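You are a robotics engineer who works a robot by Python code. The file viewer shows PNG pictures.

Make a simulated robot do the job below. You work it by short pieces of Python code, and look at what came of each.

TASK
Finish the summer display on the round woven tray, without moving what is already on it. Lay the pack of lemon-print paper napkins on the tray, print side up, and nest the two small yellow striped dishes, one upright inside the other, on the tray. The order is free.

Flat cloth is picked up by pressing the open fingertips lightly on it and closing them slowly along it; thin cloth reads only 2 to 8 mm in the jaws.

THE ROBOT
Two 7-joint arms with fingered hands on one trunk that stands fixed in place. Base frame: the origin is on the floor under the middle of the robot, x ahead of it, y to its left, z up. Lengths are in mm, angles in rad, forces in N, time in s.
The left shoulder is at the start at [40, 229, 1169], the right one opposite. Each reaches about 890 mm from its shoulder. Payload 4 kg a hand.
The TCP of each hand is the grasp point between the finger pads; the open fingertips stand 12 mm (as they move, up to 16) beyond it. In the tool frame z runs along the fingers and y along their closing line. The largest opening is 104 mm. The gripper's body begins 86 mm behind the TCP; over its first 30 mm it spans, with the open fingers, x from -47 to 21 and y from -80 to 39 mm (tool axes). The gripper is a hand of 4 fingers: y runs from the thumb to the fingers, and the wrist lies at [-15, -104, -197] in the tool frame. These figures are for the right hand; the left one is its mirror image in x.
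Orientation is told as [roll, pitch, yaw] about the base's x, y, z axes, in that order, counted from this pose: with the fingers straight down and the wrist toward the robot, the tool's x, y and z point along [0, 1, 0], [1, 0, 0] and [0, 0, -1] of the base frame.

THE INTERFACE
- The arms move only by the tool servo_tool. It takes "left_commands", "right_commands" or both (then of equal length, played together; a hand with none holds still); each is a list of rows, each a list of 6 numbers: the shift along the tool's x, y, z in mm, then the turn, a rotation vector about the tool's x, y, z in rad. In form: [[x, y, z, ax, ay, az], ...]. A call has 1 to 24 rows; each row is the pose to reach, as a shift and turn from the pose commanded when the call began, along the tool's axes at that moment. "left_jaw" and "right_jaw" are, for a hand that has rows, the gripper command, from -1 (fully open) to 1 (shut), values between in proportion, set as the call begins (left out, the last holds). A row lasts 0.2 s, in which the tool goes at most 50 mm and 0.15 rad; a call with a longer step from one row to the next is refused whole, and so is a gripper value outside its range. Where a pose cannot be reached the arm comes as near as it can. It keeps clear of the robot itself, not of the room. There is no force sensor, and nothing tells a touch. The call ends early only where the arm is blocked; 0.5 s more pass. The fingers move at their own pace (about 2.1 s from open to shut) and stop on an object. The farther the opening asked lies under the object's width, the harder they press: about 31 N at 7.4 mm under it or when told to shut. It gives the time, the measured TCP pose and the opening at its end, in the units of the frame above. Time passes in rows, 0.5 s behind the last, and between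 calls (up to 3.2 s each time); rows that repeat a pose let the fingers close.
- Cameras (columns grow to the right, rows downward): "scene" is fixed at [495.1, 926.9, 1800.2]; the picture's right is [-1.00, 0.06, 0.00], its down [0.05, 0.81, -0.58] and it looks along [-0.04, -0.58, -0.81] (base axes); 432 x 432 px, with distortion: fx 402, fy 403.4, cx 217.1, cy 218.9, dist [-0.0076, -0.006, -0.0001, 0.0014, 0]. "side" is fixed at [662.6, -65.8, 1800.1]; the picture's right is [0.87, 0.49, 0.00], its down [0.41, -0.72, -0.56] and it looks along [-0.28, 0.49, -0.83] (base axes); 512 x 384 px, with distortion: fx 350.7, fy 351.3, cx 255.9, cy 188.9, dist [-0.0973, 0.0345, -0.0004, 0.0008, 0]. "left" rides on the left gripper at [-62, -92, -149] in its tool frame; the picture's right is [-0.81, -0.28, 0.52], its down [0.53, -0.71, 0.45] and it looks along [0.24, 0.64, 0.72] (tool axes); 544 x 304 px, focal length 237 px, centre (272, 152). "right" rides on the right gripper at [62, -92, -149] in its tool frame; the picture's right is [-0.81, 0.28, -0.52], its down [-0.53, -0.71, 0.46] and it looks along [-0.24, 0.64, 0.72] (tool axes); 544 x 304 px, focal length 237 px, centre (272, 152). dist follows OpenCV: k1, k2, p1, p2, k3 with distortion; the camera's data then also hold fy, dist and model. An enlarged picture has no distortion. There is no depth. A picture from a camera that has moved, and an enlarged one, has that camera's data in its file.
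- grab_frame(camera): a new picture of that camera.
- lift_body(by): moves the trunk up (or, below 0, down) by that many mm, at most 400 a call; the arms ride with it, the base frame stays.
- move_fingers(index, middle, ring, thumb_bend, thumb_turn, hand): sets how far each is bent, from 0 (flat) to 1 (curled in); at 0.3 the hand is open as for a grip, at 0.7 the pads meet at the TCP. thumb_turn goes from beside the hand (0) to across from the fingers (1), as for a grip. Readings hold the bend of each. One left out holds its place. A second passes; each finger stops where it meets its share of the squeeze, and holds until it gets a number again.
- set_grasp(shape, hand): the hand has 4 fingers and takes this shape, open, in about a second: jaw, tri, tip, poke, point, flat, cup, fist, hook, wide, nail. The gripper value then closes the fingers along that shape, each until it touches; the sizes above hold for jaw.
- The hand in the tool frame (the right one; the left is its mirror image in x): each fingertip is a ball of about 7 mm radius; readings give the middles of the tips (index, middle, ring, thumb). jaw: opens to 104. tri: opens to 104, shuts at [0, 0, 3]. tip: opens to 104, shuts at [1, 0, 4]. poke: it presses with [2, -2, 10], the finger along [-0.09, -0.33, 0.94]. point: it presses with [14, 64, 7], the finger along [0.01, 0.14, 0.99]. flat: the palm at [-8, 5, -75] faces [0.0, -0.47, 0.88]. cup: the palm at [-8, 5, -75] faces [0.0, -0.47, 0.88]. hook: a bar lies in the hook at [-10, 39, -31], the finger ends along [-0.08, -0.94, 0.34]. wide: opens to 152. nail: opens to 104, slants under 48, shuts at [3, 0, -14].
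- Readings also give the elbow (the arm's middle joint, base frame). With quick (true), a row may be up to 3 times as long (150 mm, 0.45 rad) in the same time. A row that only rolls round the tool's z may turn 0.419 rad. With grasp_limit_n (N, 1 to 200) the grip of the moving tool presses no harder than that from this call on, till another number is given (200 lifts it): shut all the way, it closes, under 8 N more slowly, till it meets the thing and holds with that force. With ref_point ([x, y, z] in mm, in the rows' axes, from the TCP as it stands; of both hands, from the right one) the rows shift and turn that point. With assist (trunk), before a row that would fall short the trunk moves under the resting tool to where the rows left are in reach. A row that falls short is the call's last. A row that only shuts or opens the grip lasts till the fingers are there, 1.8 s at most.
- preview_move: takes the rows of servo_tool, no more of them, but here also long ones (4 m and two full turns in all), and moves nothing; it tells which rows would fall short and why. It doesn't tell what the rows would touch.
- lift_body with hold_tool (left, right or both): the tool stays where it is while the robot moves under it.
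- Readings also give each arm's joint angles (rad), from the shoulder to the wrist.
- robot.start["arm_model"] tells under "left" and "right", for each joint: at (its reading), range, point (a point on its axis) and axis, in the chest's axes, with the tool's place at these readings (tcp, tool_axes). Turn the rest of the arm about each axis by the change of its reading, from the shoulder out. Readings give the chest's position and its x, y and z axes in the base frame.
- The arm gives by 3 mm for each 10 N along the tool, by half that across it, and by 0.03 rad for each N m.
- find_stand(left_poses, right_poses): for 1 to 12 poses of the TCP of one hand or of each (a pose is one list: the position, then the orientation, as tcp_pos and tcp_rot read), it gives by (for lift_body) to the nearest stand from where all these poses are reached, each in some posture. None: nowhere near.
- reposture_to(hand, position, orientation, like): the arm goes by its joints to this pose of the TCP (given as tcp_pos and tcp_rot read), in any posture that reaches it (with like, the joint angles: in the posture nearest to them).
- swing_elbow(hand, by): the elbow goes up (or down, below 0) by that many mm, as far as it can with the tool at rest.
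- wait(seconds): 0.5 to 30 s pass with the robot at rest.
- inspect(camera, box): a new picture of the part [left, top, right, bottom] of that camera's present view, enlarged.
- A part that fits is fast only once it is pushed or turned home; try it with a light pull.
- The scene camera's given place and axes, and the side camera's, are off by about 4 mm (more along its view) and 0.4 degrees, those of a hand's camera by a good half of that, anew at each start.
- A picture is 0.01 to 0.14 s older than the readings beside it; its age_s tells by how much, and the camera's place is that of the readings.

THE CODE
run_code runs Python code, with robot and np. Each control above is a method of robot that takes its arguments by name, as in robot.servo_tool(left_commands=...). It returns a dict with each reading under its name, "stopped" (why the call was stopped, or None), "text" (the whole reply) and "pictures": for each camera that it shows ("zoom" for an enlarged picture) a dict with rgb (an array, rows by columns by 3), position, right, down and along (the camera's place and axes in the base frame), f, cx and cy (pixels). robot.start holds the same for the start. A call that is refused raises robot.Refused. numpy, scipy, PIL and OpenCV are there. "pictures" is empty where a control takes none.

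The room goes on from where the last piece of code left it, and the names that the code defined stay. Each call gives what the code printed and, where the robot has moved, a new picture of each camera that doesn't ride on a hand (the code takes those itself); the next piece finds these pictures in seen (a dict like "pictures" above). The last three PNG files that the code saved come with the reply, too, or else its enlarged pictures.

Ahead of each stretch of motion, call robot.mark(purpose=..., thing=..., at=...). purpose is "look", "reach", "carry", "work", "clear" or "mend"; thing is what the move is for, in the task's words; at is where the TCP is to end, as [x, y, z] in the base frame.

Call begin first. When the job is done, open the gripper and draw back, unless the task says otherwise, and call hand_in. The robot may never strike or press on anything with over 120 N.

Request:
begin()

```text
The code runs in /workdir/runs/start0.
time: 0.0
left_tcp_pos: [368.4, 525.6, 1220.9]
left_tcp_rot: [-0.003, 0.001, 0.002]
left_width: 103.5
left_shape: jaw
left_bend: [0.3, 0.3, 0.3, 0.3, 0.97]
left_fingertips: [[-5.8, 57.7, 3.3], [10.7, 59.2, 3.7], [28.0, 59.8, 0.2], [-0.5, -58.6, 2.5]]
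left_joint angles: [0.71, 2.155, -0.37, 1.834, 2.103, -1.173, 0.03]
left_elbow: [-58.3, 520.8, 1325.8]
right_tcp_pos: [381.0, 54.3, 1235.2]
right_tcp_rot: [-0.002, 0.001, 0.0]
right_width: 103.4
right_shape: jaw
right_bend: [0.3, 0.3, 0.3, 0.3, 0.97]
right_fingertips: [[6.0, 57.7, 2.6], [-11.1, 59.9, 4.3], [-28.0, 59.8, -0.6], [-0.2, -59.2, 2.2]]
right_joint angles: [2.459, 0.23, -1.569, 1.892, -1.342, 1.553, -1.482]
right_elbow: [257.6, -279.7, 1435.7]
trunk travel left (down, up): [-375.0, 132.0]
chest position: [14.9, 0.3, 1170.4]
chest axes: [[0.9999, 0.0004, -0.0132], [-0.0004, 1.0, 0.0], [0.0132, 0.0, 0.9999]]
at 0 s; pictures: scene, side
```

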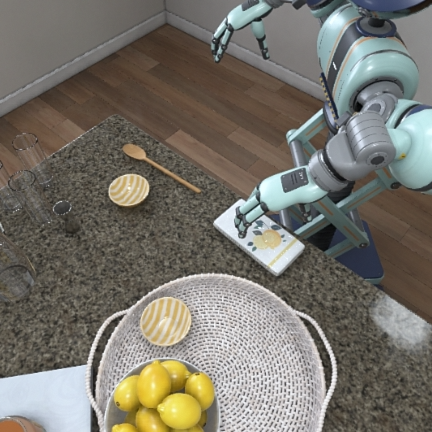

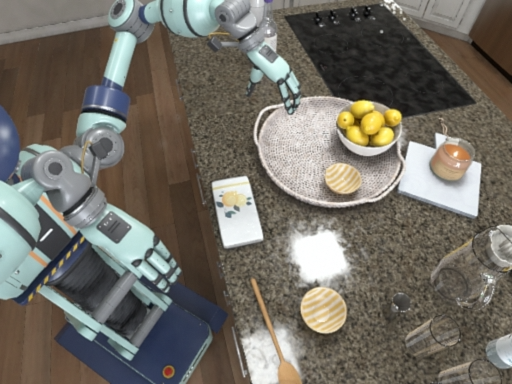

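```python
import numpy as np, cv2, json
from PIL import Image
print(robot.start.keys())
print(robot.start['text'])
print(robot.start['arm_model'])
for k,v in robot.start['pictures'].items():
    print(k,{kk:vv for kk,vv in v.items() if kk!='rgb'})
a=robot.inspect(camera='scene',box=[90,140,200,250])
b=robot.inspect(camera='scene',box=[110,270,220,380])
c=robot.inspect(camera='scene',box=[200,180,320,300])
for n,r in zip('abc',(a,b,c)):
    p=r['pictures']['zoom']
    print(r['text'], p['rgb'].shape,{kk:vv for kk,vv in p.items() if kk!='rgb'})
```

```text
dict_keys(['stopped', 'text', 'time', 'left_tcp_pos', 'left_tcp_rot', 'left_width', 'left_shape', 'left_bend', 'left_fingertips', 'left_joint angles', 'left_elbow', 'right_tcp_pos', 'right_tcp_rot', 'right_width', 'right_shape', 'right_bend', 'right_fingertips', 'right_joint angles', 'right_elbow', 'trunk travel left (down, up)', 'chest position', 'chest axes', 'pictures', 'arm_model'])
time: 0.0
left_tcp_pos: [368.4, 525.6, 1220.9]
left_tcp_rot: [-0.003, 0.001, 0.002]
left_width: 103.5
left_shape: jaw
left_bend: [0.3, 0.3, 0.3, 0.3, 0.97]
left_fingertips: [[-5.8, 57.7, 3.3], [10.7, 59.2, 3.7], [28.0, 59.8, 0.2], [-0.5, -58.6, 2.5]]
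left_joint angles: [0.71, 2.155, -0.37, 1.834, 2.103, -1.173, 0.03]
left_elbow: [-58.3, 520.8, 1325.8]
right_tcp_pos: [381.0, 54.3, 1235.2]
right_tcp_rot: [-0.002, 0.001, 0.0]
right_width: 103.4
right_shape: jaw
right_bend: [0.3, 0.3, 0.3, 0.3, 0.97]
right_fingertips: [[6.0, 57.7, 2.6], [-11.1, 59.9, 4.3], [-28.0, 59.8, -0.6], [-0.2, -59.2, 2.2]]
right_joint angles: [2.459, 0.23, -1.569, 1.892, -1.342, 1.553, -1.482]
right_elbow: [257.6, -279.7, 1435.7]
trunk travel left (down, up): [-375.0, 132.0]
chest position: [14.9, 0.3, 1170.4]
chest axes: [[0.9999, 0.0004, -0.0132], [-0.0004, 1.0, 0.0], [0.0132, 0.0, 0.9999]]
{'left': {'at': [0.70965, 2.15601, -0.36966, 1.83469, 2.10347, -1.17216, 0.02897], 'range': [[-1.15192, 2.96706], [-0.40143, 2.56563], [-2.56563, 2.56563], [0.03491, 2.51327], [-2.86234, 2.86234], [-2.00713, 2.00713], [-3.00197, 3.00197]], 'point': [[24.5, 157.9, 0.7], [24.5, 228.9, 0.7], [-13.2, 315.0, 43.5], [-74.0, 522.1, 155.3], [19.6, 545.7, 197.8], [226.1, 540.4, 255.6], [260.3, 540.3, 212.5]], 'axis': [[0.0, -1.0, 0.0], [0.7499, 0.0, 0.6615], [0.3654, -0.8336, -0.4143], [0.2432, 0.5151, -0.8219], [-0.9627, 0.0247, -0.2694], [-0.0215, -0.9997, -0.015], [-0.6222, 0.0017, 0.7828]], 'slides': [False, False, False, False, False, False, False], 'tcp': [335.6, 524.9, 61.2], 'tool_axes': [[-0.0012, 1.0, -0.0031], [0.9997, 0.0013, 0.0258], [0.0258, -0.003, -0.9997]]}, 'right': {'at': [2.45865, 0.22986, -1.5687, 1.89176, -1.34233, 1.55334, -1.48231], 'range': [[-1.15192, 2.96706], [-0.40143, 2.56563], [-2.56563, 2.56563], [0.03491, 2.51327], [-2.86234, 2.86234], [-2.00713, 2.00713], [-3.00197, 3.00197]], 'point': [[24.5, -158.0, 0.7], [24.5, -228.9, 0.7], [87.0, -252.5, 79.6], [237.0, -277.8, 269.2], [250.0, -174.5, 285.8], [237.5, 39.1, 270.8], [271.8, 39.0, 227.8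]], 'axis': [[0.0, -1.0, 0.0], [0.784, 0.0, -0.6208], [0.6045, -0.2278, 0.7633], [-0.7843, -0.0021, 0.6204], [-0.0581, 0.9959, -0.0701], [-0.7793, -0.0891, -0.6204], [0.6229, -0.0013, -0.7823]], 'slides': [False, False, False, False, False, False, False], 'tcp': [347.2, 53.8, 76.4], 'tool_axes': [[0.0002, 1.0, -0.0015], [0.9996, -0.0002, 0.0267], [0.0267, -0.0015, -0.9996]]}}
scene {'position': array([ 495.1,  926.9, 1800.2]), 'right': array([-0.998 ,  0.0625,  0.    ]), 'down': array([ 0.0509,  0.8123, -0.581 ]), 'along': array([-0.0363, -0.5799, -0.8139]), 'f': 402.0, 'cx': 217.1, 'cy': 218.9, 'fy': 403.4, 'dist': array([-0.0076, -0.006 , -0.0001,  0.0014,  0.    ]), 'model': 'radial', 'age_s': 0.08}
right {'position': array([ 287.8,  117.2, 1385.1]), 'right': array([ 0.275 , -0.809 ,  0.5194]), 'down': array([-0.713 , -0.5341, -0.4543]), 'along': array([ 0.645 , -0.2454, -0.7238]), 'f': 236.6, 'cx': 272.0, 'cy': 152.0, 'age_s': 0.04}
left {'position': array([ 277.4,  463.3, 1368.8]), 'right': array([-0.2739, -0.8124, -0.5148]), 'down': array([-0.7145,  0.5302, -0.4565]), 'along': array([ 0.6438,  0.2428, -0.7257]), 'f': 236.6, 'cx': 272.0, 'cy': 152.0, 'age_s': 0.046}
side {'position': array([ 662.6,  -65.8, 1800.1]), 'right': array([0.8697, 0.4937, 0.    ]), 'down': array([ 0.4074, -0.7178, -0.5646]), 'along': array([-0.2787,  0.491 , -0.8253]), 'f': 350.7, 'cx': 255.9, 'cy': 188.9, 'fy': 351.3, 'dist': array([-0.0973,  0.0345, -0.0004,  0.0008,  0.    ]), 'model': 'radial', 'age_s': 0.127}
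3.92 times; it has an f, cx and cy of its own (432, 432, 3) {'position': array([ 495.1,  926.9, 1800.2]), 'right': array([-0.998 ,  0.0625,  0.    ]), 'down': array([ 0.0509,  0.8123, -0.581 ]), 'along': array([-0.0363, -0.5799, -0.8139]), 'f': 1574.0, 'cx': 498.9, 'cy': 309.3, 'age_s': 0.08}
3.91 times; it has an f, cx and cy of its own (432, 432, 3) {'position': array([ 495.1,  926.9, 1800.2]), 'right': array([-0.998 ,  0.0625,  0.    ]), 'down': array([ 0.0509,  0.8123, -0.581 ]), 'along': array([-0.0363, -0.5799, -0.8139]), 'f': 1571.6, 'cx': 420.5, 'cy': -198.5, 'age_s': 0.08}
3.60 times; it has an f, cx and cy of its own (432, 432, 3) {'position': array([ 495.1,  926.9, 1800.2]), 'right': array([-0.998 ,  0.0625,  0.    ]), 'down': array([ 0.0509,  0.8123, -0.581 ]), 'along': array([-0.0363, -0.5799, -0.8139]), 'f': 1447.4, 'cx': 61.5, 'cy': 140.1, 'age_s': 0.08}
at 0 s; pictures: 002_zoom.png, 003_zoom.png, 004_zoom.png
```

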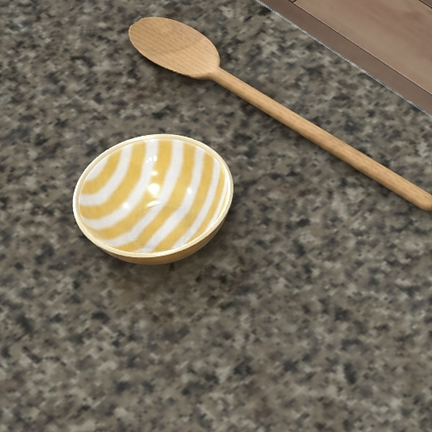

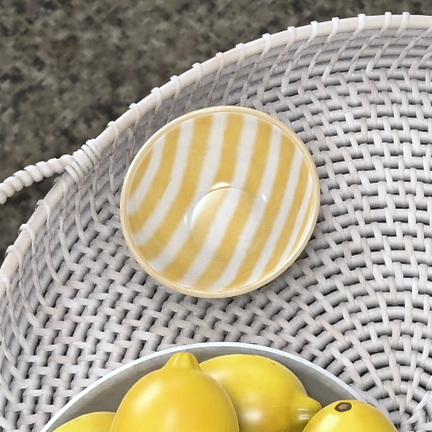

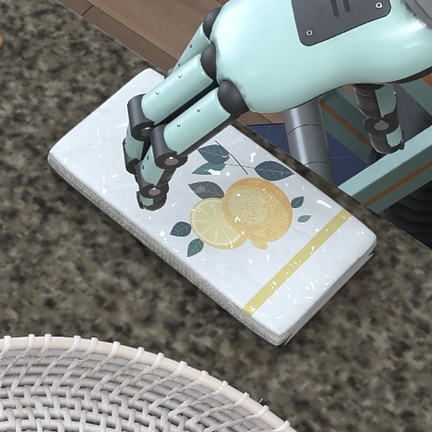

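```python
Z={}
Z['scA'],Z['scB'],Z['scN']=[r['pictures']['zoom'] for r in (a,b,c)]
Z['siA']=robot.inspect(camera='side',box=[284,280,364,340])['pictures']['zoom']
Z['siB']=robot.inspect(camera='side',box=[303,149,383,209])['pictures']['zoom']
Z['siN']=robot.inspect(camera='side',box=[180,168,296,255])['pictures']['zoom']
for k in ('siA','siB','siN'):
    p=Z[k]; print(k,p['rgb'].shape,p['f'],p['cx'],p['cy'])
```

```text
siA (384, 512, 3) 2128.4 -166.4 -555.9
siB (384, 512, 3) 2200.8 -295.9 254.6
siN (384, 512, 3) 1535.9 335.3 91.9
at 0 s; pictures: 005_zoom.png, 006_zoom.png, 007_zoom.png
```

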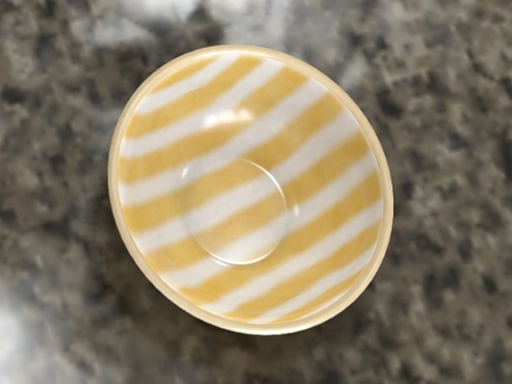

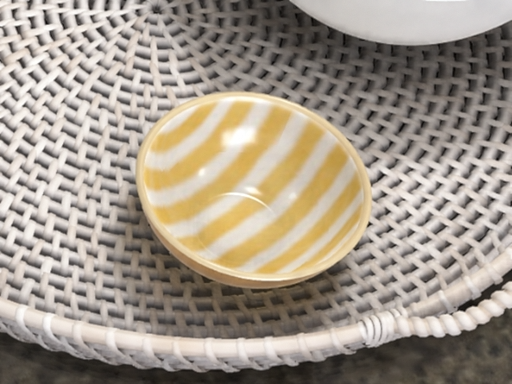

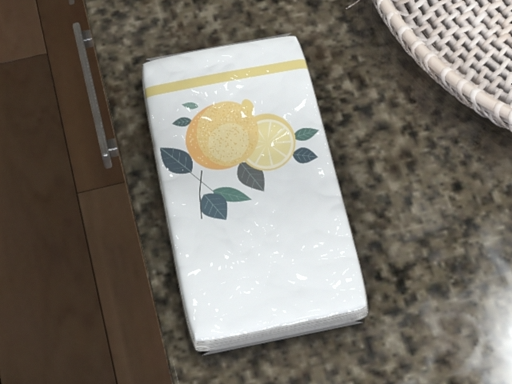

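```python
from scipy.optimize import least_squares
def ray(p,u,v):
    x=(u-p['cx'])/p['f']; y=(v-p['cy'])/p.get('fy',p['f'])
    if 'dist' in p:
        K=np.array([[p['f'],0,p['cx']],[0,p['fy'],p['cy']],[0,0,1]])
        x,y=cv2.undistortPoints(np.array([[[u,v]]],float),K,p['dist'])[0,0]
    d=p['along']+x*p['right']+y*p['down']
    return np.array(p['position'],float), d/np.linalg.norm(d)
def onz(p,u,v,z):
    o,d=ray(p,u,v); return o+d*(z-o[2])/d[2]
def proj(p,X):
    X=np.atleast_2d(X)-p['position']
    z=X@p['along']; x=X@p['right']/z; y=X@p['down']/z
    if 'dist' in p:
        k1,k2,p1,p2,k3=p['dist']; r2=x*x+y*y
        s=1+k1*r2+k2*r2*r2+k3*r2**3
        x,y=x*s+2*p1*x*y+p2*(r2+2*x*x), y*s+p1*(r2+2*y*y)+2*p2*x*y
    return np.c_[p['cx']+p['f']*x,p['cy']+p.get('fy',p['f'])*y]
def tri(obs):
    A=np.zeros((3,3));b=np.zeros(3);rs=[]
    for p,u,v in obs:
        o,d=ray(p,u,v); M=np.eye(3)-np.outer(d,d); A+=M;b+=M@o;rs.append((o,M))
    X=np.linalg.solve(A,b)
    return X,[round(float(np.linalg.norm(M@(X-o))),1) for o,M in rs]
np.set_printoptions(precision=1,suppress=True)
def big(p,name,s=2,marks=None):
    im=cv2.resize(p['rgb'],None,fx=s,fy=s,interpolation=cv2.INTER_CUBIC)
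    if marks is not None:
        for u,v in marks: cv2.circle(im,(int(round((u+.5)*s-.5)),int(round((v+.5)*s-.5))),1,(255,0,0),-1)
    Image.fromarray(im).save(name)
rims={'scA':[(73,200),(87,165),(120,142),(160,134),(200,143),(226,164),(233,190),(222,220),(190,246),(145,257),(105,250),(81,229)],
'siA':[(108,170),(122,108),(165,65),(232,44),(290,56),(345,95),(380,145),(394,210),(378,275),(330,320),(265,335),(200,317),(145,272),(116,220)],
'scB':[(120,205),(135,158),(175,120),(230,105),(280,120),(310,155),(320,200),(305,250),(265,286),(210,297),(160,283),(130,248)],
'siB':[(136,170),(152,127),(190,100),(235,92),(290,102),(340,133),(367,172),(371,205),(355,245),(315,273),(265,280),(210,266),(165,233),(143,200)]}
def fitc(keys):
    def res(q):
        r=[]
        for k in keys:
            for u,v in rims[k]:
                X=onz(Z[k],u,v,q[2]); r.append(np.hypot(*(X[:2]-q[:2]))-q[3])
        return r
    X=onz(Z[keys[0]],*np.mean(rims[keys[0]],0),900)
    s=least_squares(res,[X[0],X[1],900,50]); return s.x,np.abs(s.fun).max()
print('A',fitc(['scA','siA']));print('B',fitc(['scB','siB']))
for sc,si in [((150,68),(196,343)),((49,152),(367,308)),((283,336),(296,36)),((377,238),(144,63))]:
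    print(tri([(Z['scN'],*sc),(Z['siN'],*si)]))
big(Z['scN'],'n1.png');big(Z['siN'],'n2.png')
```

```text
A (array([690.6, 213. , 957.5,  55.1]), np.float64(1.4246390177072144))
B (array([585.1, 594.2, 965. ,  54.9]), np.float64(1.4232624692710445))
(array([385.9, 245.3, 931.8]), [1.3, 1.3])
(array([466.7, 318.3, 931.6]), [0.6, 0.6])
(array([319.6, 479.1, 931. ]), [1.9, 1.9])
(array([240.9, 406.6, 931.5]), [0.8, 0.8])
at 0 s; pictures: n1.png, n2.png
```

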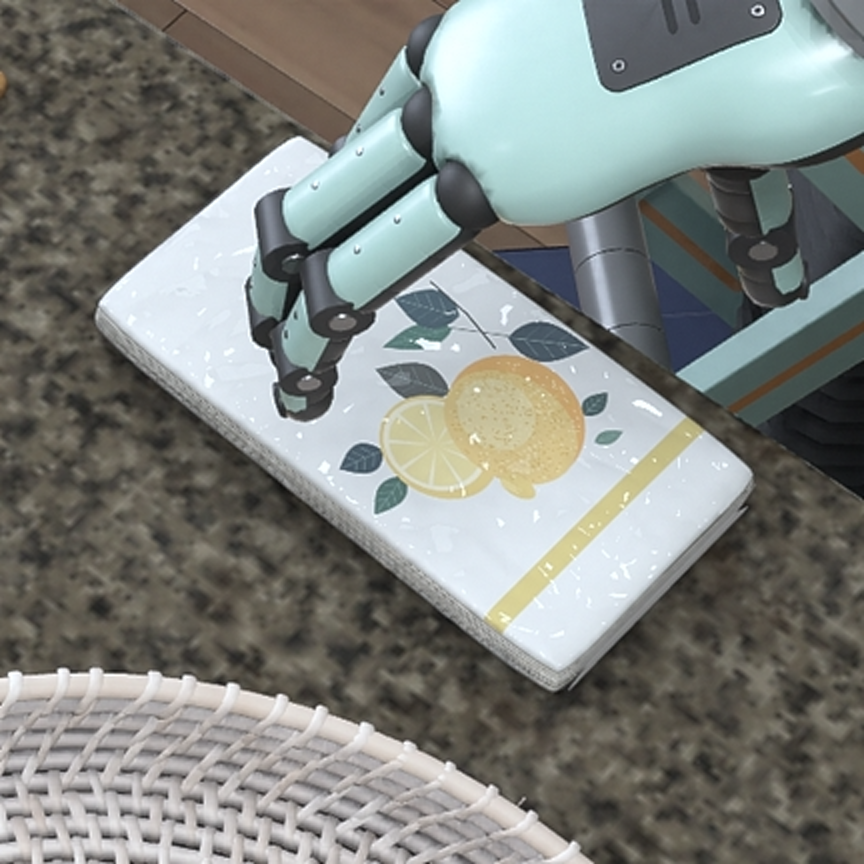

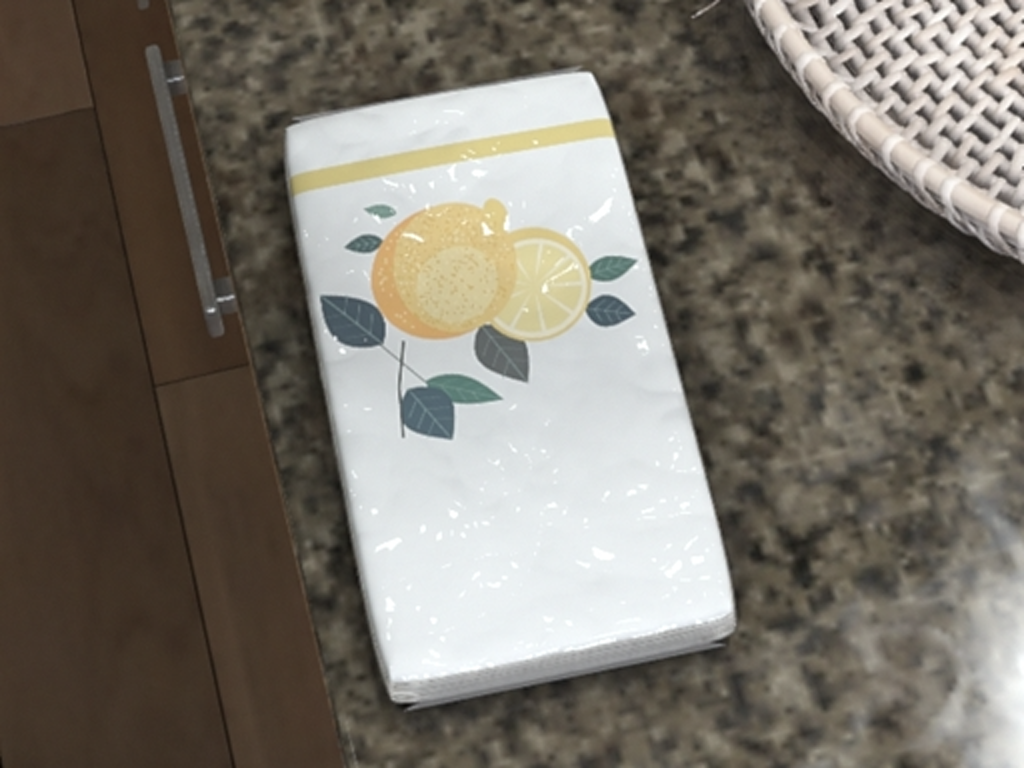

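```python
Z['siT']=robot.inspect(camera='side',box=[240,80,424,218])['pictures']['zoom']
Z['scT']=robot.inspect(camera='scene',box=[80,172,340,432])['pictures']['zoom']
Z['L0']=robot.grab_frame(camera='left')['pictures']['left']
Z['R0']=robot.grab_frame(camera='right')['pictures']['right']
big(Z['siT'],'t1.png');big(Z['scT'],'t2.png')
im=np.vstack([Z['L0']['rgb'],Z['R0']['rgb']])
Image.fromarray(cv2.resize(im,None,fx=2,fy=2,interpolation=cv2.INTER_CUBIC)).save('h.png')
```

```text
at 0 s; pictures: t1.png, t2.png, h.png
```

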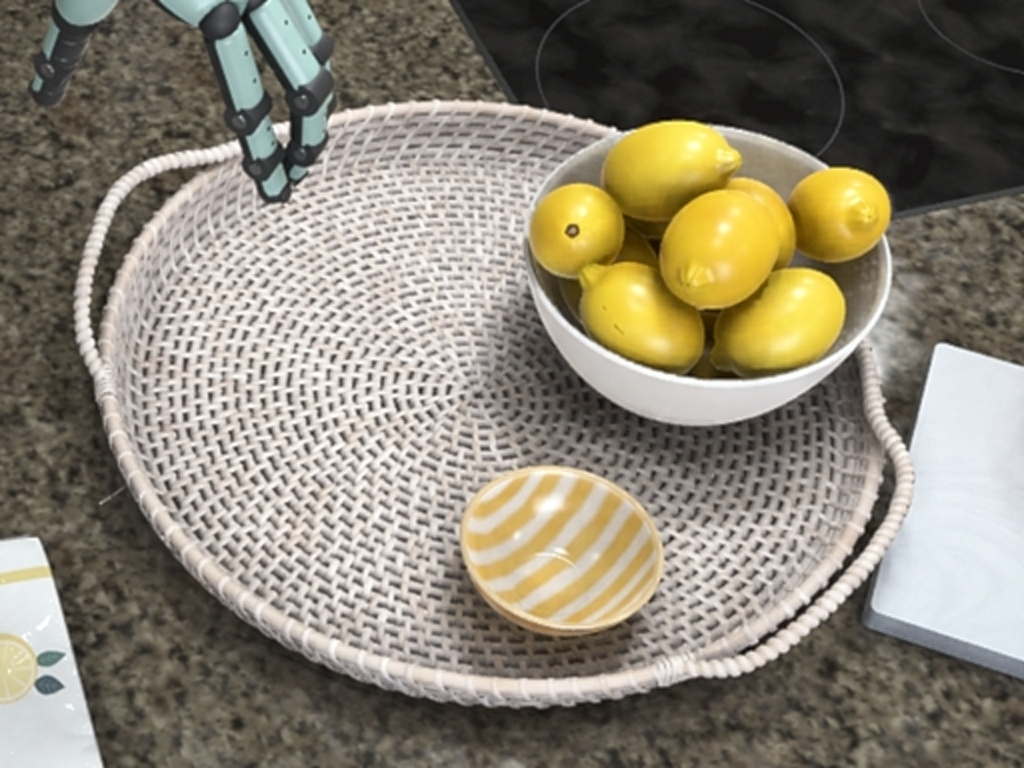

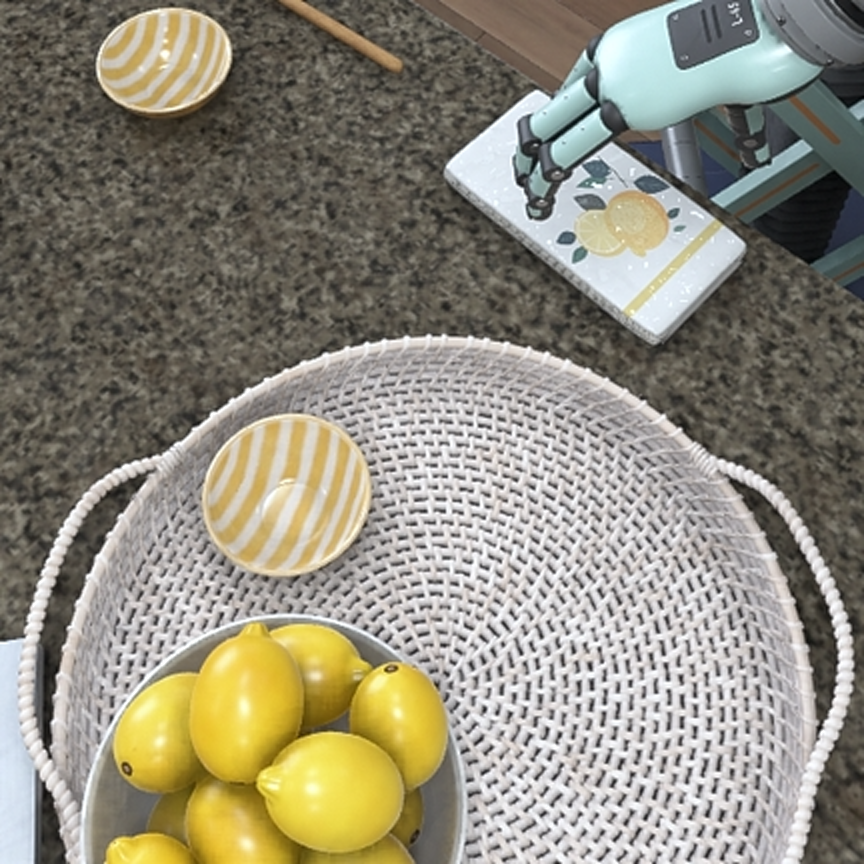

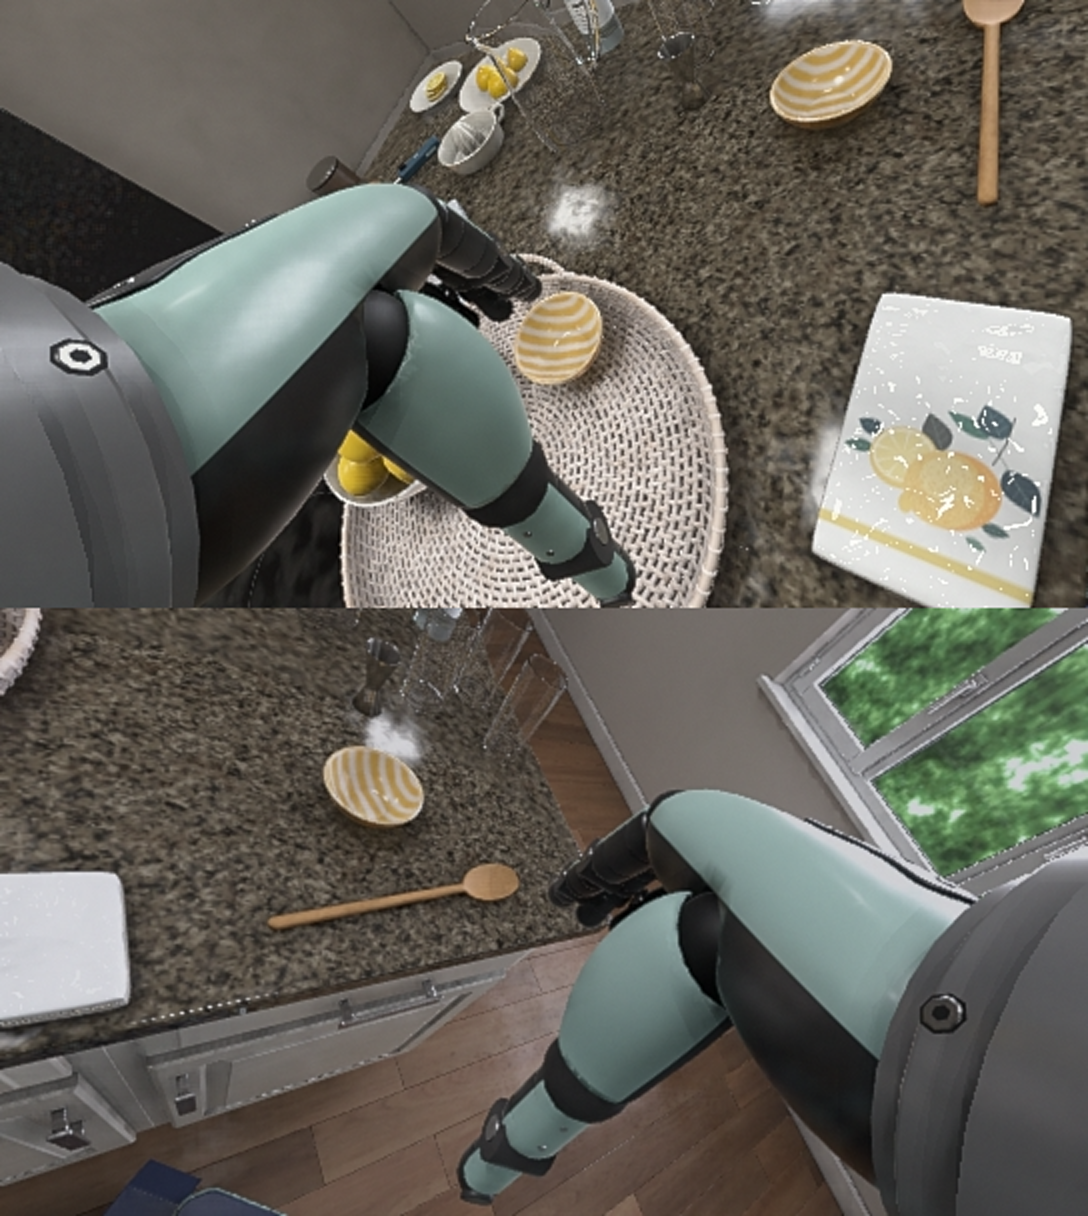

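```python
h=lambda u,v:((u+.5)/2-.5,(v+.5)/2-.5)
print('tray centre',tri([(Z['siT'],*h(474,398)),(Z['scT'],*h(440,693))]))
rims['siT']=[h(*q) for q in [(110,300),(140,237),(200,178),(340,118),(440,106),(540,116),(108,410),(135,480),(195,563),(280,630),(380,672),(490,691),(600,686),(760,635),(840,560),(876,470)]]
rims['scT']=[h(*q) for q in [(430,342),(330,358),(240,400),(130,510),(85,600),(60,700),(530,352),(620,385),(750,515),(795,610),(812,720)]]
print('tray rim',fitc(['scT','siT']))
Z['siW']=Z['siT'];Z['scW']=Z['scT']
rims['siW']=[h(*q) for q in [(525,240),(545,185),(600,140),(745,131),(810,160),(892,260),(875,320),(820,365),(720,385),(630,368),(560,318)]]
rims['scW']=[h(*q) for q in [(82,830),(100,745),(150,672),(220,627),(290,614),(360,630),(450,725),(467,810)]]
print('bowl rim',fitc(['scW','siW']))
def ortho(p,x0,x1,y0,y1,z,s=1.0):
    xs=np.arange(x0,x1,s);ys=np.arange(y0,y1,s)
    XX,YY=np.meshgrid(xs,ys)
    uv=proj(p,np.c_[XX.ravel(),YY.ravel(),np.full(XX.size,z)]).reshape(*XX.shape,2).astype(np.float32)
    return cv2.remap(p['rgb'],uv[...,0],uv[...,1],cv2.INTER_LINEAR)
Z['scC']=robot.inspect(camera='scene',box=[110,180,220,290])['pictures']['zoom']
Z['siC']=robot.inspect(camera='side',box=[250,205,383,305])['pictures']['zoom']
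def match(p,q,box,zs):
    out=[]
    for z in zs:
        A=cv2.cvtColor(ortho(p,*box,z),cv2.COLOR_RGB2GRAY).astype(np.float32)
        B=cv2.cvtColor(ortho(q,box[0]-20,box[1]+20,box[2]-20,box[3]+20,z),cv2.COLOR_RGB2GRAY).astype(np.float32)
        f=lambda I:cv2.GaussianBlur(I,(0,0),1.5)-cv2.GaussianBlur(I,(0,0),8)
        r=cv2.matchTemplate(f(B),f(A),cv2.TM_CCOEFF_NORMED); _,m,_,l=cv2.minMaxLoc(r)
        out.append((z,round(m,2),l[0]-20,l[1]-20))
    return out
box=(520,620,230,330)
print(match(Z['scC'],Z['siC'],box,[905,910,915]))
print(match(Z['scC'],Z['L0'],box,[905,910,915]))
print(match(Z['scC'],Z['R0'],box,[905,910,915]))
print(match(Z['L0'],Z['R0'],box,[905,910,915]))
print(match(Z['siC'],Z['L0'],box,[905,910,915]))
```

```text
tray centre (array([492.6, 712.8, 913.7]), [0.0, 0.0])
tray rim (array([494.4, 708.6, 948. , 228.6]), np.float64(3.0340019761194696))
bowl rim (array([ 584.1,  791.5, 1017.3,  103.4]), np.float64(4.583792334887178))
[(905, 0.48, -3, 12), (910, 0.5, -2, 6), (915, 0.52, -1, 1)]
[(905, 0.95, 4, 6), (910, 0.97, 2, 5), (915, 0.98, -1, 3)]
[(905, 0.98, 4, 18), (910, 0.98, 2, 12), (915, 0.98, -1, 7)]
[(905, 0.97, 0, 11), (910, 0.96, 0, 8), (915, 0.97, 0, 4)]
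[(905, 0.5, 7, -6), (910, 0.5, 3, -2), (915, 0.5, 0, 2)]
at 0 s; pictures: 012_zoom.png, 013_zoom.png
```

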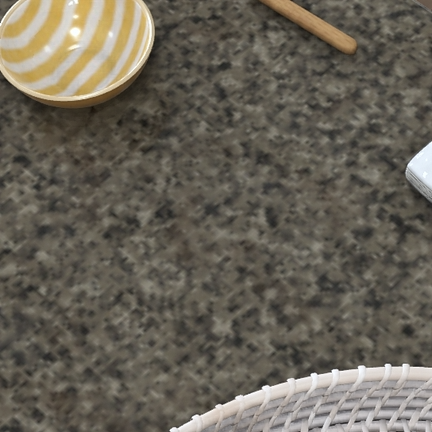

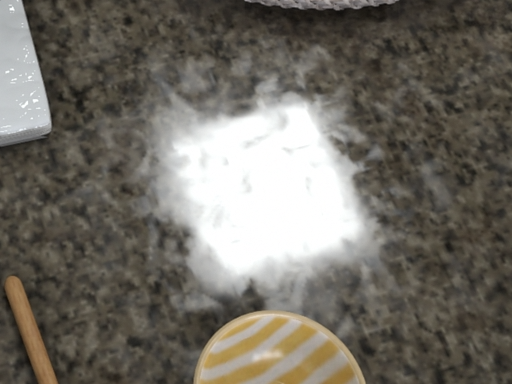

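```python
from scipy.spatial.transform import Rotation as Rot
def zoomset(cam,boxes): return [robot.inspect(camera=cam,box=b)['pictures']['zoom'] for b in boxes]
scZ=zoomset('scene',[[x,y,x+144,y+144] for x in (0,96,192,288) for y in (110,200,288)])
siZ=zoomset('side',[[x,y,x+160,y+120] for x in (170,260,350) for y in (0,88,176,264)])
views={'sc':scZ,'si':siZ,'L':[Z['L0']],'R':[Z['R0']]}
def best(cam,X,m):
    bb=None
    for p in views[cam]:
        c=np.array([[X[0]+a,X[1]+b,X[2]] for a in (-m,m) for b in (-m,m)])
        if ((c-p['position'])@p['along']).min()<50: continue
        uv=proj(p,c); H,W=p['rgb'].shape[:2]
        d=min(uv[:,0].min(),uv[:,1].min(),W-1-uv[:,0].max(),H-1-uv[:,1].max())
        if d>0 and (bb is None or d>bb[0]): bb=(d,p)
    return None if bb is None else bb[1]
def flt(I):
    I=cv2.cvtColor(I,cv2.COLOR_RGB2GRAY).astype(np.float32); I=np.log(I+10)
    return cv2.GaussianBlur(I,(0,0),1.5)-cv2.GaussianBlur(I,(0,0),7)
def pm(p,q,X,r=25,s=15):
    A=flt(ortho(p,X[0]-r,X[0]+r+1,X[1]-r,X[1]+r+1,X[2])); B=flt(ortho(q,X[0]-r-s,X[0]+r+s+1,X[1]-r-s,X[1]+r+s+1,X[2]))
    R=cv2.matchTemplate(B,A,cv2.TM_CCOEFF_NORMED); _,m,_,(i,j)=cv2.minMaxLoc(R)
    if not(0<i<2*s and 0<j<2*s): return 0,None
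    dx=.5*(R[j,i-1]-R[j,i+1])/(R[j,i-1]-2*R[j,i]+R[j,i+1]); dy=.5*(R[j-1,i]-R[j+1,i])/(R[j-1,i]-2*R[j,i]+R[j+1,i])
    return m,np.array([X[0]+i+dx-s,X[1]+j+dy-s,X[2]])
def nrm(p,X):
    d=X-p['position']; return np.array([d@p['right'],d@p['down']])/(d@p['along'])
tracks=[]
for x in np.arange(0,1000,40.):
  for y in np.arange(0,1000,40.):
    X=np.array([x,y,917.])
    if np.hypot(x-494,y-709)<300 or np.hypot(x-690,y-205)<115: continue
    if (x-386)*0.745+(y-245)*0.667<5: continue
    dx=(x-353)*0.742+(y-362)*0.67; dy=-(x-353)*0.67+(y-362)*0.742
    if abs(dx)<100 and abs(dy)<155: continue
    p=best('sc',X,28)
    if p is None: continue
    t={'sc':nrm(p,X)}
    for cam in ('si','L','R'):
        q=best(cam,X,35)
        if q is None: continue
        m,Y=pm(p,q,X)
        if m>0.8: t[cam]=nrm(q,Y)
    if len(t)>1: tracks.append((X,t))
print(len(tracks),{c:sum(c in t for _,t in tracks) for c in views})
base={c:views[c][0] for c in views}
def corr(p,d):
    R=Rot.from_rotvec(d[3:]).as_matrix(); q=dict(p)
    q['position']=p['position']+d[:3]
    for k in('right','down','along'): q[k]=R@p[k]
    return q
cams=['sc','si','L','R']
def hit(p,n,z):
    d=p['along']+n[0]*p['right']+n[1]*p['down']; return p['position']+d*(z-p['position'][2])/d[2]
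def res(v):
    P={c:corr(base[c],v[6*i:6*i+6]) for i,c in enumerate(cams)}
    r=[]
    for X,t in tracks:
        H={c:hit(P[c],n,v[-1]) for c,n in t.items()}
        for c in H:
            if c!='sc':
                e=(H[c]-H['sc'])[:2]/0.7; r+=list(e/np.sqrt(1+(e@e)/4))
    for i,c in enumerate(cams):
        s=1 if i<2 else .6
        r+=list(v[6*i:6*i+3]/(3*s))+list(v[6*i+3:6*i+6]/(0.005*s))
    return np.array(r)
s=least_squares(res,np.r_[np.zeros(24),917.],x_scale=np.r_[np.tile([1,1,1,.002,.002,.002],4),1])
print(s.x[-1],np.median(np.abs(s.fun)),np.sqrt(np.linalg.inv(s.jac.T@s.jac)[-1,-1]))
D={c:s.x[6*i:6*i+6] for i,c in enumerate(cams)}
for c in cams: print(c,D[c][:3],np.degrees(D[c][3:]).round(2).tolist())
Image.fromarray(ortho(corr(robot.start['pictures']['side'],D['si']),100,1000,0,1000,s.x[-1])[::-1]).save('o1.png')
```

```text
122 {'sc': 122, 'si': 74, 'L': 56, 'R': 63}
917.9710551936339 0.1015424331420278 2.0726338582322024
sc [-2.2 -1.   1.4] [0.23, 0.01, -0.08]
si [-1.5  2.4  1.1] [0.18, 0.06, 0.01]
L [ 1.7  1.1 -1.2] [-0.17, 0.19, 0.11]
R [-0.3 -1.6  0.3] [0.2, 0.13, -0.11]
at 0 s; pictures: o1.png
```

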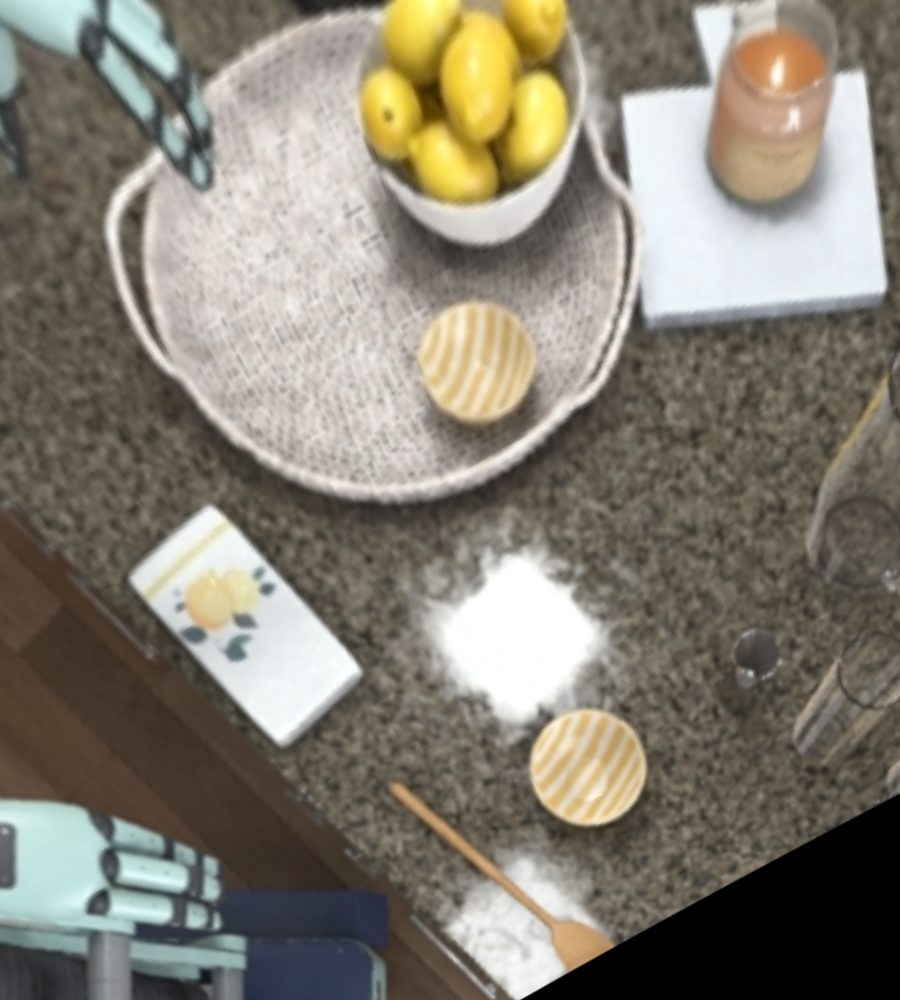

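```python
Z0=dict(Z)
def cam_of(k): return 'sc' if k.startswith('sc') else 'si' if k.startswith('si') else k[0]
Z={k:corr(p,D[cam_of(k)]) for k,p in Z0.items()}
print('A',fitc(['scA','siA']));print('B',fitc(['scB','siB']));print('tray rim',fitc(['scT','siT']));print('bowl rim',fitc(['scW','siW']))
NC=[]
for sc,si in [((150,68),(196,342)),((49,152),(366,307)),((282,335),(296,36)),((376,237),(144,63))]:
    r=tri([(Z['scN'],*sc),(Z['siN'],*si)]);print(r);NC.append(r[0])
NC=np.array(NC)
for z in (930,935,940):
    print(z,[onz(Z['L0'],*h(*q),z) for q in [(1071,318),(884,294),(812,550)]])
# print features on the top
print('lemon slice',tri([(Z['scN'],*h(434,446)),(Z['siN'],*h(537,284)),(Z['L0'],*h(906,456))]))
print('leaf',tri([(Z['scN'],*h(362,457)),(Z['siN'],*h(609,311)),(Z['L0'],*h(871,425))]))
print('leaf',tri([(Z['scN'],*h(546,341)),(Z['siN'],*h(353,322)),(Z['L0'],*h(1020,491))]))
Z['scF']=corr(robot.inspect(camera='scene',box=[180,320,280,420])['pictures']['zoom'],D['sc'])
Z['siF']=corr(robot.inspect(camera='side',box=[265,115,345,175])['pictures']['zoom'],D['si'])
for z in (920,924,928,932):
    X=np.array([450,690,z]); print(z,pm(Z['scF'],Z['siF'],X,r=35,s=12))
print('tray centre',tri([(Z['siT'],*h(474,398)),(Z['scT'],*h(440,693))]))
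ims=[ortho(Z[k],400,560,630,790,925,0.3)[::-1] for k in('scF','siF')]
Image.fromarray(np.hstack(ims)).save('o2.png')
```

```text
A (array([687.4, 218. , 959.3,  55. ]), np.float64(1.076494760654363))
B (array([582.3, 598.2, 969.4,  54.8]), np.float64(1.5042147072005108))
tray rim (array([491.8, 713.4, 951.9, 228.6]), np.float64(3.040187706106707))
bowl rim (array([ 581.5,  795. , 1022.3,  103.3]), np.float64(4.763319231653583))
(array([383.1, 250.8, 934.3]), [1.3, 1.3])
(array([463.6, 323.5, 934.5]), [0.5, 0.5])
(array([317.8, 483.3, 935.3]), [1.6, 1.6])
(array([239.3, 411.1, 935.4]), [0.4, 0.4])
930 [array([384.4, 247.6, 930. ]), array([464.6, 321.6, 930. ]), array([318.8, 483.6, 930. ])]
935 [array([383.2, 250.1, 935. ]), array([462.5, 323.2, 935. ]), array([318.4, 483.4, 935. ])]
940 [array([382. , 252.6, 940. ]), array([460.3, 324.9, 940. ]), array([317.9, 483.2, 940. ])]
lemon slice (array([348.8, 394.4, 939.8]), [0.7, 1.5, 2.1])
leaf (array([375.4, 398.1, 940. ]), [0.3, 0.5, 0.2])
leaf (array([303.9, 353.2, 939.3]), [0.4, 0.3, 0.2])
920 (0.932747483253479, array([448.9, 696.8, 920. ]))
924 (0.9157814979553223, array([449.7, 692.2, 924. ]))
928 (0.9096585512161255, array([450.4, 687.9, 928. ]))
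932 (0.9242936968803406, array([451.2, 683.3, 932. ]))
tray centre (array([490.1, 716.5, 918.9]), [0.1, 0.1])
at 0 s; pictures: o2.png
```

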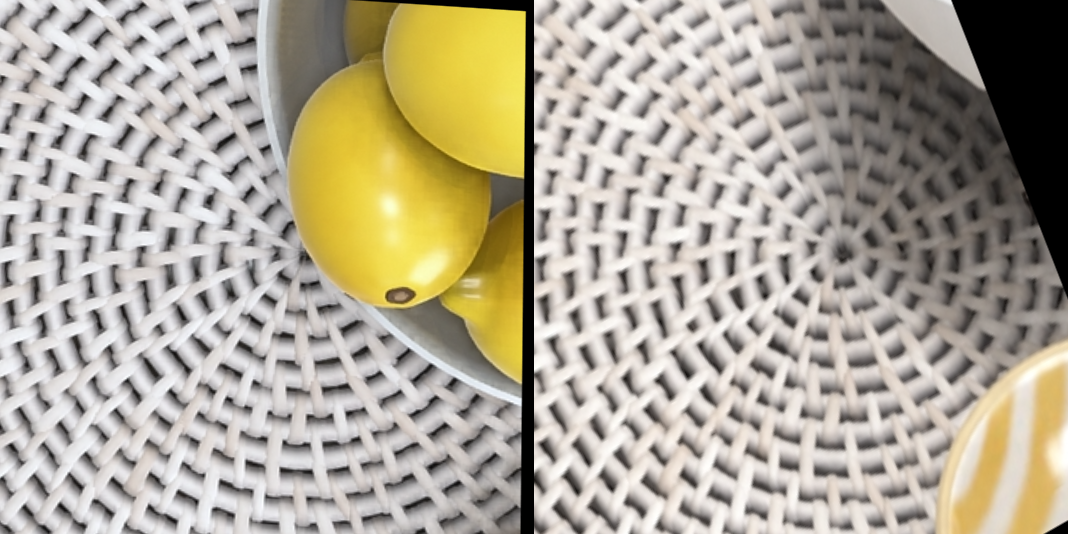

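```python
R0=np.array([[0,1,0],[1,0,0],[0,0,-1.]]).T
def RM(rpy): return Rot.from_euler('xyz',rpy).as_matrix()@R0
def RPY(R): return Rot.from_matrix(R@R0.T).as_euler('xyz')
def Y(deg): return RM([0,0,np.radians(deg)])
cur={'p':np.array(robot.start['left_tcp_pos'],float),'R':RM(robot.start['left_tcp_rot'])}
def rows(poses,c=None):
    c=c or cur
    return [list(map(float,np.r_[c['R'].T@(np.array(p)-c['p']),Rot.from_matrix(c['R'].T@R).as_rotvec()])) for p,R in poses]
print('lemon stem',tri([(Z['siT'],*h(572,231)),(Z['scT'],*h(391,668))]))
print('lemon tip',tri([(Z['siT'],*h(694,274)),(Z['scT'],*h(257,628))]))
P=lambda x,y,z,yaw:[x,y,z,0,0,float(np.radians(yaw))]
print(robot.find_stand(left_poses=[P(351,367,933,42),P(351,367,1030,42),P(403,697,943,10),P(687,218,958,0),P(582,598,980,0)])['text'])
pl=[((351,367,1030),Y(42)),((351,367,933),Y(42)),((351,367,1020),Y(42)),((403,697,1020),Y(10)),((403,697,943),Y(10)),((403,697,1060),Y(10)),((687,218,1060),Y(-10)),((687,218,958),Y(-10)),((687,218,1050),Y(-10)),((582,598,1050),Y(0)),((582,598,980),Y(0))]
print(robot.preview_move(left_commands=rows(pl))['text'])
uv=proj(Z0['R0'],[687,218,945])[0]; Z['RA']=corr(robot.inspect(camera='right',box=[int(uv[0]-45),int(uv[1]-28),int(uv[0]+45),int(uv[1]+28)])['pictures']['zoom'],D['R'])
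uv=proj(Z0['L0'],[687,218,945])[0]; Z['LA']=corr(robot.inspect(camera='left',box=[int(uv[0]-45),int(uv[1]-28),int(uv[0]+45),int(uv[1]+28)])['pictures']['zoom'],D['L'])
```

```text
lemon stem (array([ 516.1,  734.4, 1055.7]), [0.0, 0.0])
lemon tip (array([ 587. ,  714.5, 1075.8]), [0.8, 0.8])
by: -200.0
left hand would fall short: row 1, 2, 3 (row 1: joint 4 at its end (1 is at the shoulder); short by 44.0 mm and 0.122 rad; another posture of the arm reaches the last pose; with assist the robot looks for a place from which the rows are in reach)
left fingertips at the last pose, as now bent (base frame): [[638.0, 591.0, 977.0], [639.0, 608.0, 976.0], [640.0, 625.0, 980.0], [521.0, 597.0, 978.0]]
at 0 s; pictures: scene, side, 042_zoom.png, 043_zoom.png
```

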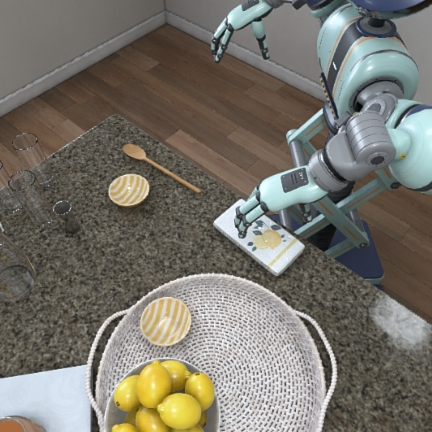

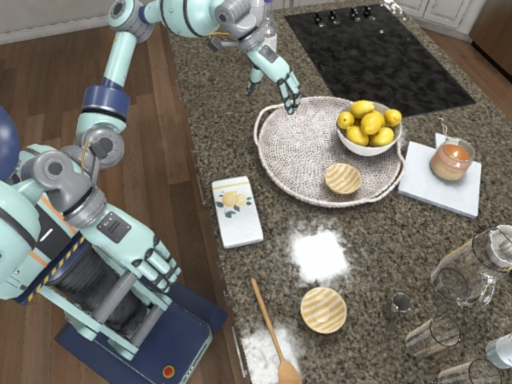

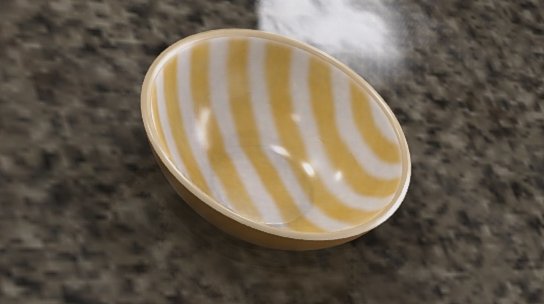

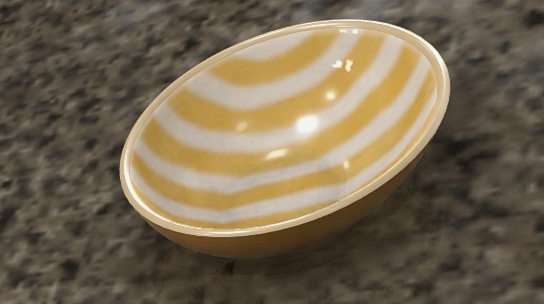

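```python
M=robot.start['arm_model']['left']
def fk(q,M=M):
    T=np.eye(4); pts=[]
    for i in range(7):
        a=np.array(M['axis'][i]);p=np.array(M['point'][i])
        pts.append(T[:3,:3]@p+T[:3,3])
        R=Rot.from_rotvec(a/np.linalg.norm(a)*(q[i]-M['at'][i])).as_matrix()
        S=np.eye(4);S[:3,:3]=R;S[:3,3]=p-R@p; T=T@S
    return T[:3,:3]@np.array(M['tcp'])+T[:3,3], T[:3,:3]@np.array(M['tool_axes']).T, np.array(pts)
for q4 in (2.2,2.3,2.4,2.45,2.513):
    q=list(M['at']);q[3]=q4;_,_,pts=fk(q);print(q4,np.linalg.norm(pts[5]-pts[1]))
for poses in ([P(351,367,933,42)],[P(351,367,933,42),P(351,367,960,42)],[P(351,367,933,42),P(351,367,960,42),P(403,697,943,10),P(687,218,958,0),P(582,598,980,0)]):
    print(robot.find_stand(left_poses=poses)['text'])
for z in (933,945,960,990):
    print(z,robot.preview_move(left_commands=rows([((351,367,z),Y(42))]))['text'])
```

```text
2.2 354.59503998173943
2.3 326.2727627284084
2.4 297.16148833526773
2.45 282.33519859552683
2.513 263.41869994746276
by: 100.0
by: 100.0
by: 100.0
933 left hand would fall short: row 1 (row 1: joint 4 at its end (1 is at the shoulder); short by 95.0 mm and 0.209 rad; the last pose is in reach with the trunk moved by 100.0 mm; with assist the robot looks for a place from which the rows are in reach)
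left fingertips at the last pose, as now bent (base frame): [[396.0, 400.0, 930.0], [385.0, 414.0, 929.0], [375.0, 427.0, 933.0], [305.0, 327.0, 931.0]]
945 left hand would fall short: row 1 (row 1: joint 4 at its end (1 is at the shoulder); short by 90.0 mm and 0.209 rad; the last pose is in reach with the trunk moved by 100.0 mm; with assist the robot looks for a place from which the rows are in reach)
left fingertips at the last pose, as now bent (base frame): [[396.0, 400.0, 942.0], [385.0, 414.0, 941.0], [375.0, 427.0, 945.0], [305.0, 327.0, 943.0]]
960 left hand would fall short: row 1 (row 1: joint 4 at its end (1 is at the shoulder); short by 83.0 mm and 0.192 rad; the last pose is in reach with the trunk moved by -150.0 mm; with assist the robot looks for a place from which the rows are in reach)
left fingertips at the last pose, as now bent (base frame): [[396.0, 400.0, 957.0], [385.0, 414.0, 956.0], [375.0, 427.0, 960.0], [305.0, 327.0, 958.0]]
990 left hand would fall short: row 1 (row 1: joint 4 at its end (1 is at the shoulder); short by 66.0 mm and 0.175 rad; the last pose is in reach with the trunk moved by -150.0 mm; with assist the robot looks for a place from which the rows are in reach)
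left fingertips at the last pose, as now bent (base frame): [[396.0, 400.0, 987.0], [385.0, 414.0, 986.0], [375.0, 427.0, 990.0], [305.0, 327.0, 988.0]]
at 0 s; pictures: scene, side
```

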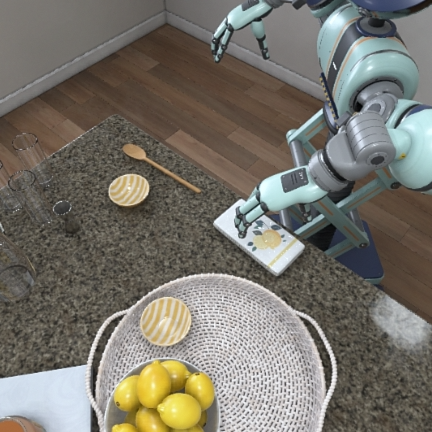

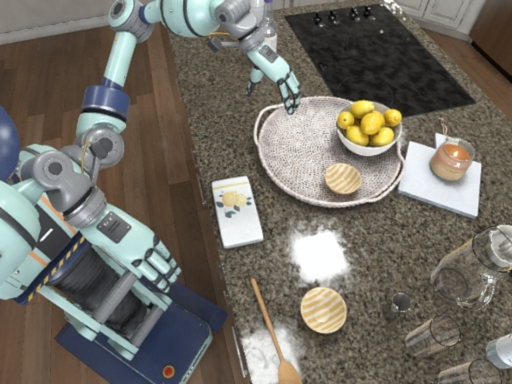

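```python
from scipy.interpolate import PchipInterpolator
last={}
def show(r):
    last['r']=r
    print('stopped',r['stopped'],'t',r['time'])
    for k in ('left_tcp_pos','left_tcp_rot','left_width','left_bend','left_fingertips','left_joint angles','left_elbow','right_tcp_pos','chest position'): print(' ',k,r[k])
def sync(r):
    cur['p']=np.array(r['left_tcp_pos'],float);cur['R']=RM(r['left_tcp_rot'])
def path(wps,step=40,astep=0.12,nmin=2):
    ps=np.array([cur['p']]+[np.array(w[0],float) for w in wps])
    rv=np.array([np.zeros(3)]+[Rot.from_matrix(cur['R'].T@w[1]).as_rotvec() for w in wps])
    d=np.maximum(np.linalg.norm(np.diff(ps,axis=0),axis=1)/step,np.linalg.norm(np.diff(rv,axis=0),axis=1)/astep)
    s=np.r_[0,np.cumsum(np.maximum(d,1e-3))]
    f=PchipInterpolator(s,np.c_[ps,rv])
    n=max(nmin,int(np.ceil(s[-1]))+1)
    while True:
        w=np.ones(n)
        if n>=4: w[0]=w[-1]=.45
        if n>=8: w[1]=w[-2]=.85
        q=f(np.r_[0,np.cumsum(w)]/w.sum()*s[-1])
        if np.linalg.norm(np.diff(q[:,:3],axis=0),axis=1).max()<=min(49,step*1.2) and np.linalg.norm(np.diff(q[:,3:],axis=0),axis=1).max()<=0.145: break
        n+=1
    return [(x[:3],cur['R']@Rot.from_rotvec(x[3:]).as_matrix()) for x in q[1:]]
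def go(poses,**kw):
    r=robot.servo_tool(left_commands=rows(poses),**kw)
    cur['p'],cur['R']=np.array(poses[-1][0],float),poses[-1][1]
    show(r); print('  err',np.array(r['left_tcp_pos'])-cur['p'])
    if r['stopped']: print(r['text'])
    return r
print('far bottle at',onz(robot.start['pictures']['side'],268,45,918))
robot.mark(purpose='reach',thing='pack of lemon-print paper napkins',at=[351,367,933])
r=robot.set_grasp(shape='wide',hand='left');show(r)
r=robot.lift_body(by=-210);show(r);sync(r)
pl=path([((351,367,985),Y(42.2))])
print(robot.preview_move(left_commands=rows(pl+[((351,367,960),Y(42.2)),((351,367,932),Y(42.2))]))['text'])
```

```text
far bottle at [  38.4 1139.6  918. ]
stopped None t 0.9
  left_tcp_pos [367.9, 526.5, 1220.5]
  left_tcp_rot [-0.003, 0.002, 0.002]
  left_width 149.8
  left_bend [0.15, 0.18, 0.16, 0.0, 1.0]
  left_fingertips [[-6.0, 82.4, -13.8], [10.8, 79.8, -11.4], [27.8, 79.4, -13.1], [-0.3, -82.5, -15.5]]
  left_joint angles [0.709, 2.154, -0.368, 1.834, 2.101, -1.175, 0.03]
  left_elbow [-57.9, 522.0, 1327.0]
  right_tcp_pos [380.0, 54.4, 1236.1]
  chest position [14.8, 0.3, 1170.4]
stopped None t 4.0
  left_tcp_pos [367.3, 525.8, 1012.7]
  left_tcp_rot [-0.003, 0.002, 0.002]
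  left_width 152.0
  left_bend [0.14, 0.16, 0.13, 0.0, 1.0]
  left_fingertips [[-6.0, 82.4, -13.8], [10.8, 83.4, -13.0], [28.5, 84.1, -16.5], [-0.1, -84.4, -15.2]]
  left_joint angles [0.698, 2.152, -0.363, 1.829, 2.101, -1.171, 0.031]
  left_elbow [-53.3, 522.5, 1116.5]
  right_tcp_pos [379.9, 53.5, 1028.0]
  chest position [13.4, -0.1, 961.3]
every row is in reach
left fingertips at the last pose, as now bent (base frame): [[414.0, 417.0, 945.0], [404.0, 430.0, 944.0], [393.0, 443.0, 948.0], [287.0, 310.0, 946.0]]
at 4 s; pictures: scene, side
```

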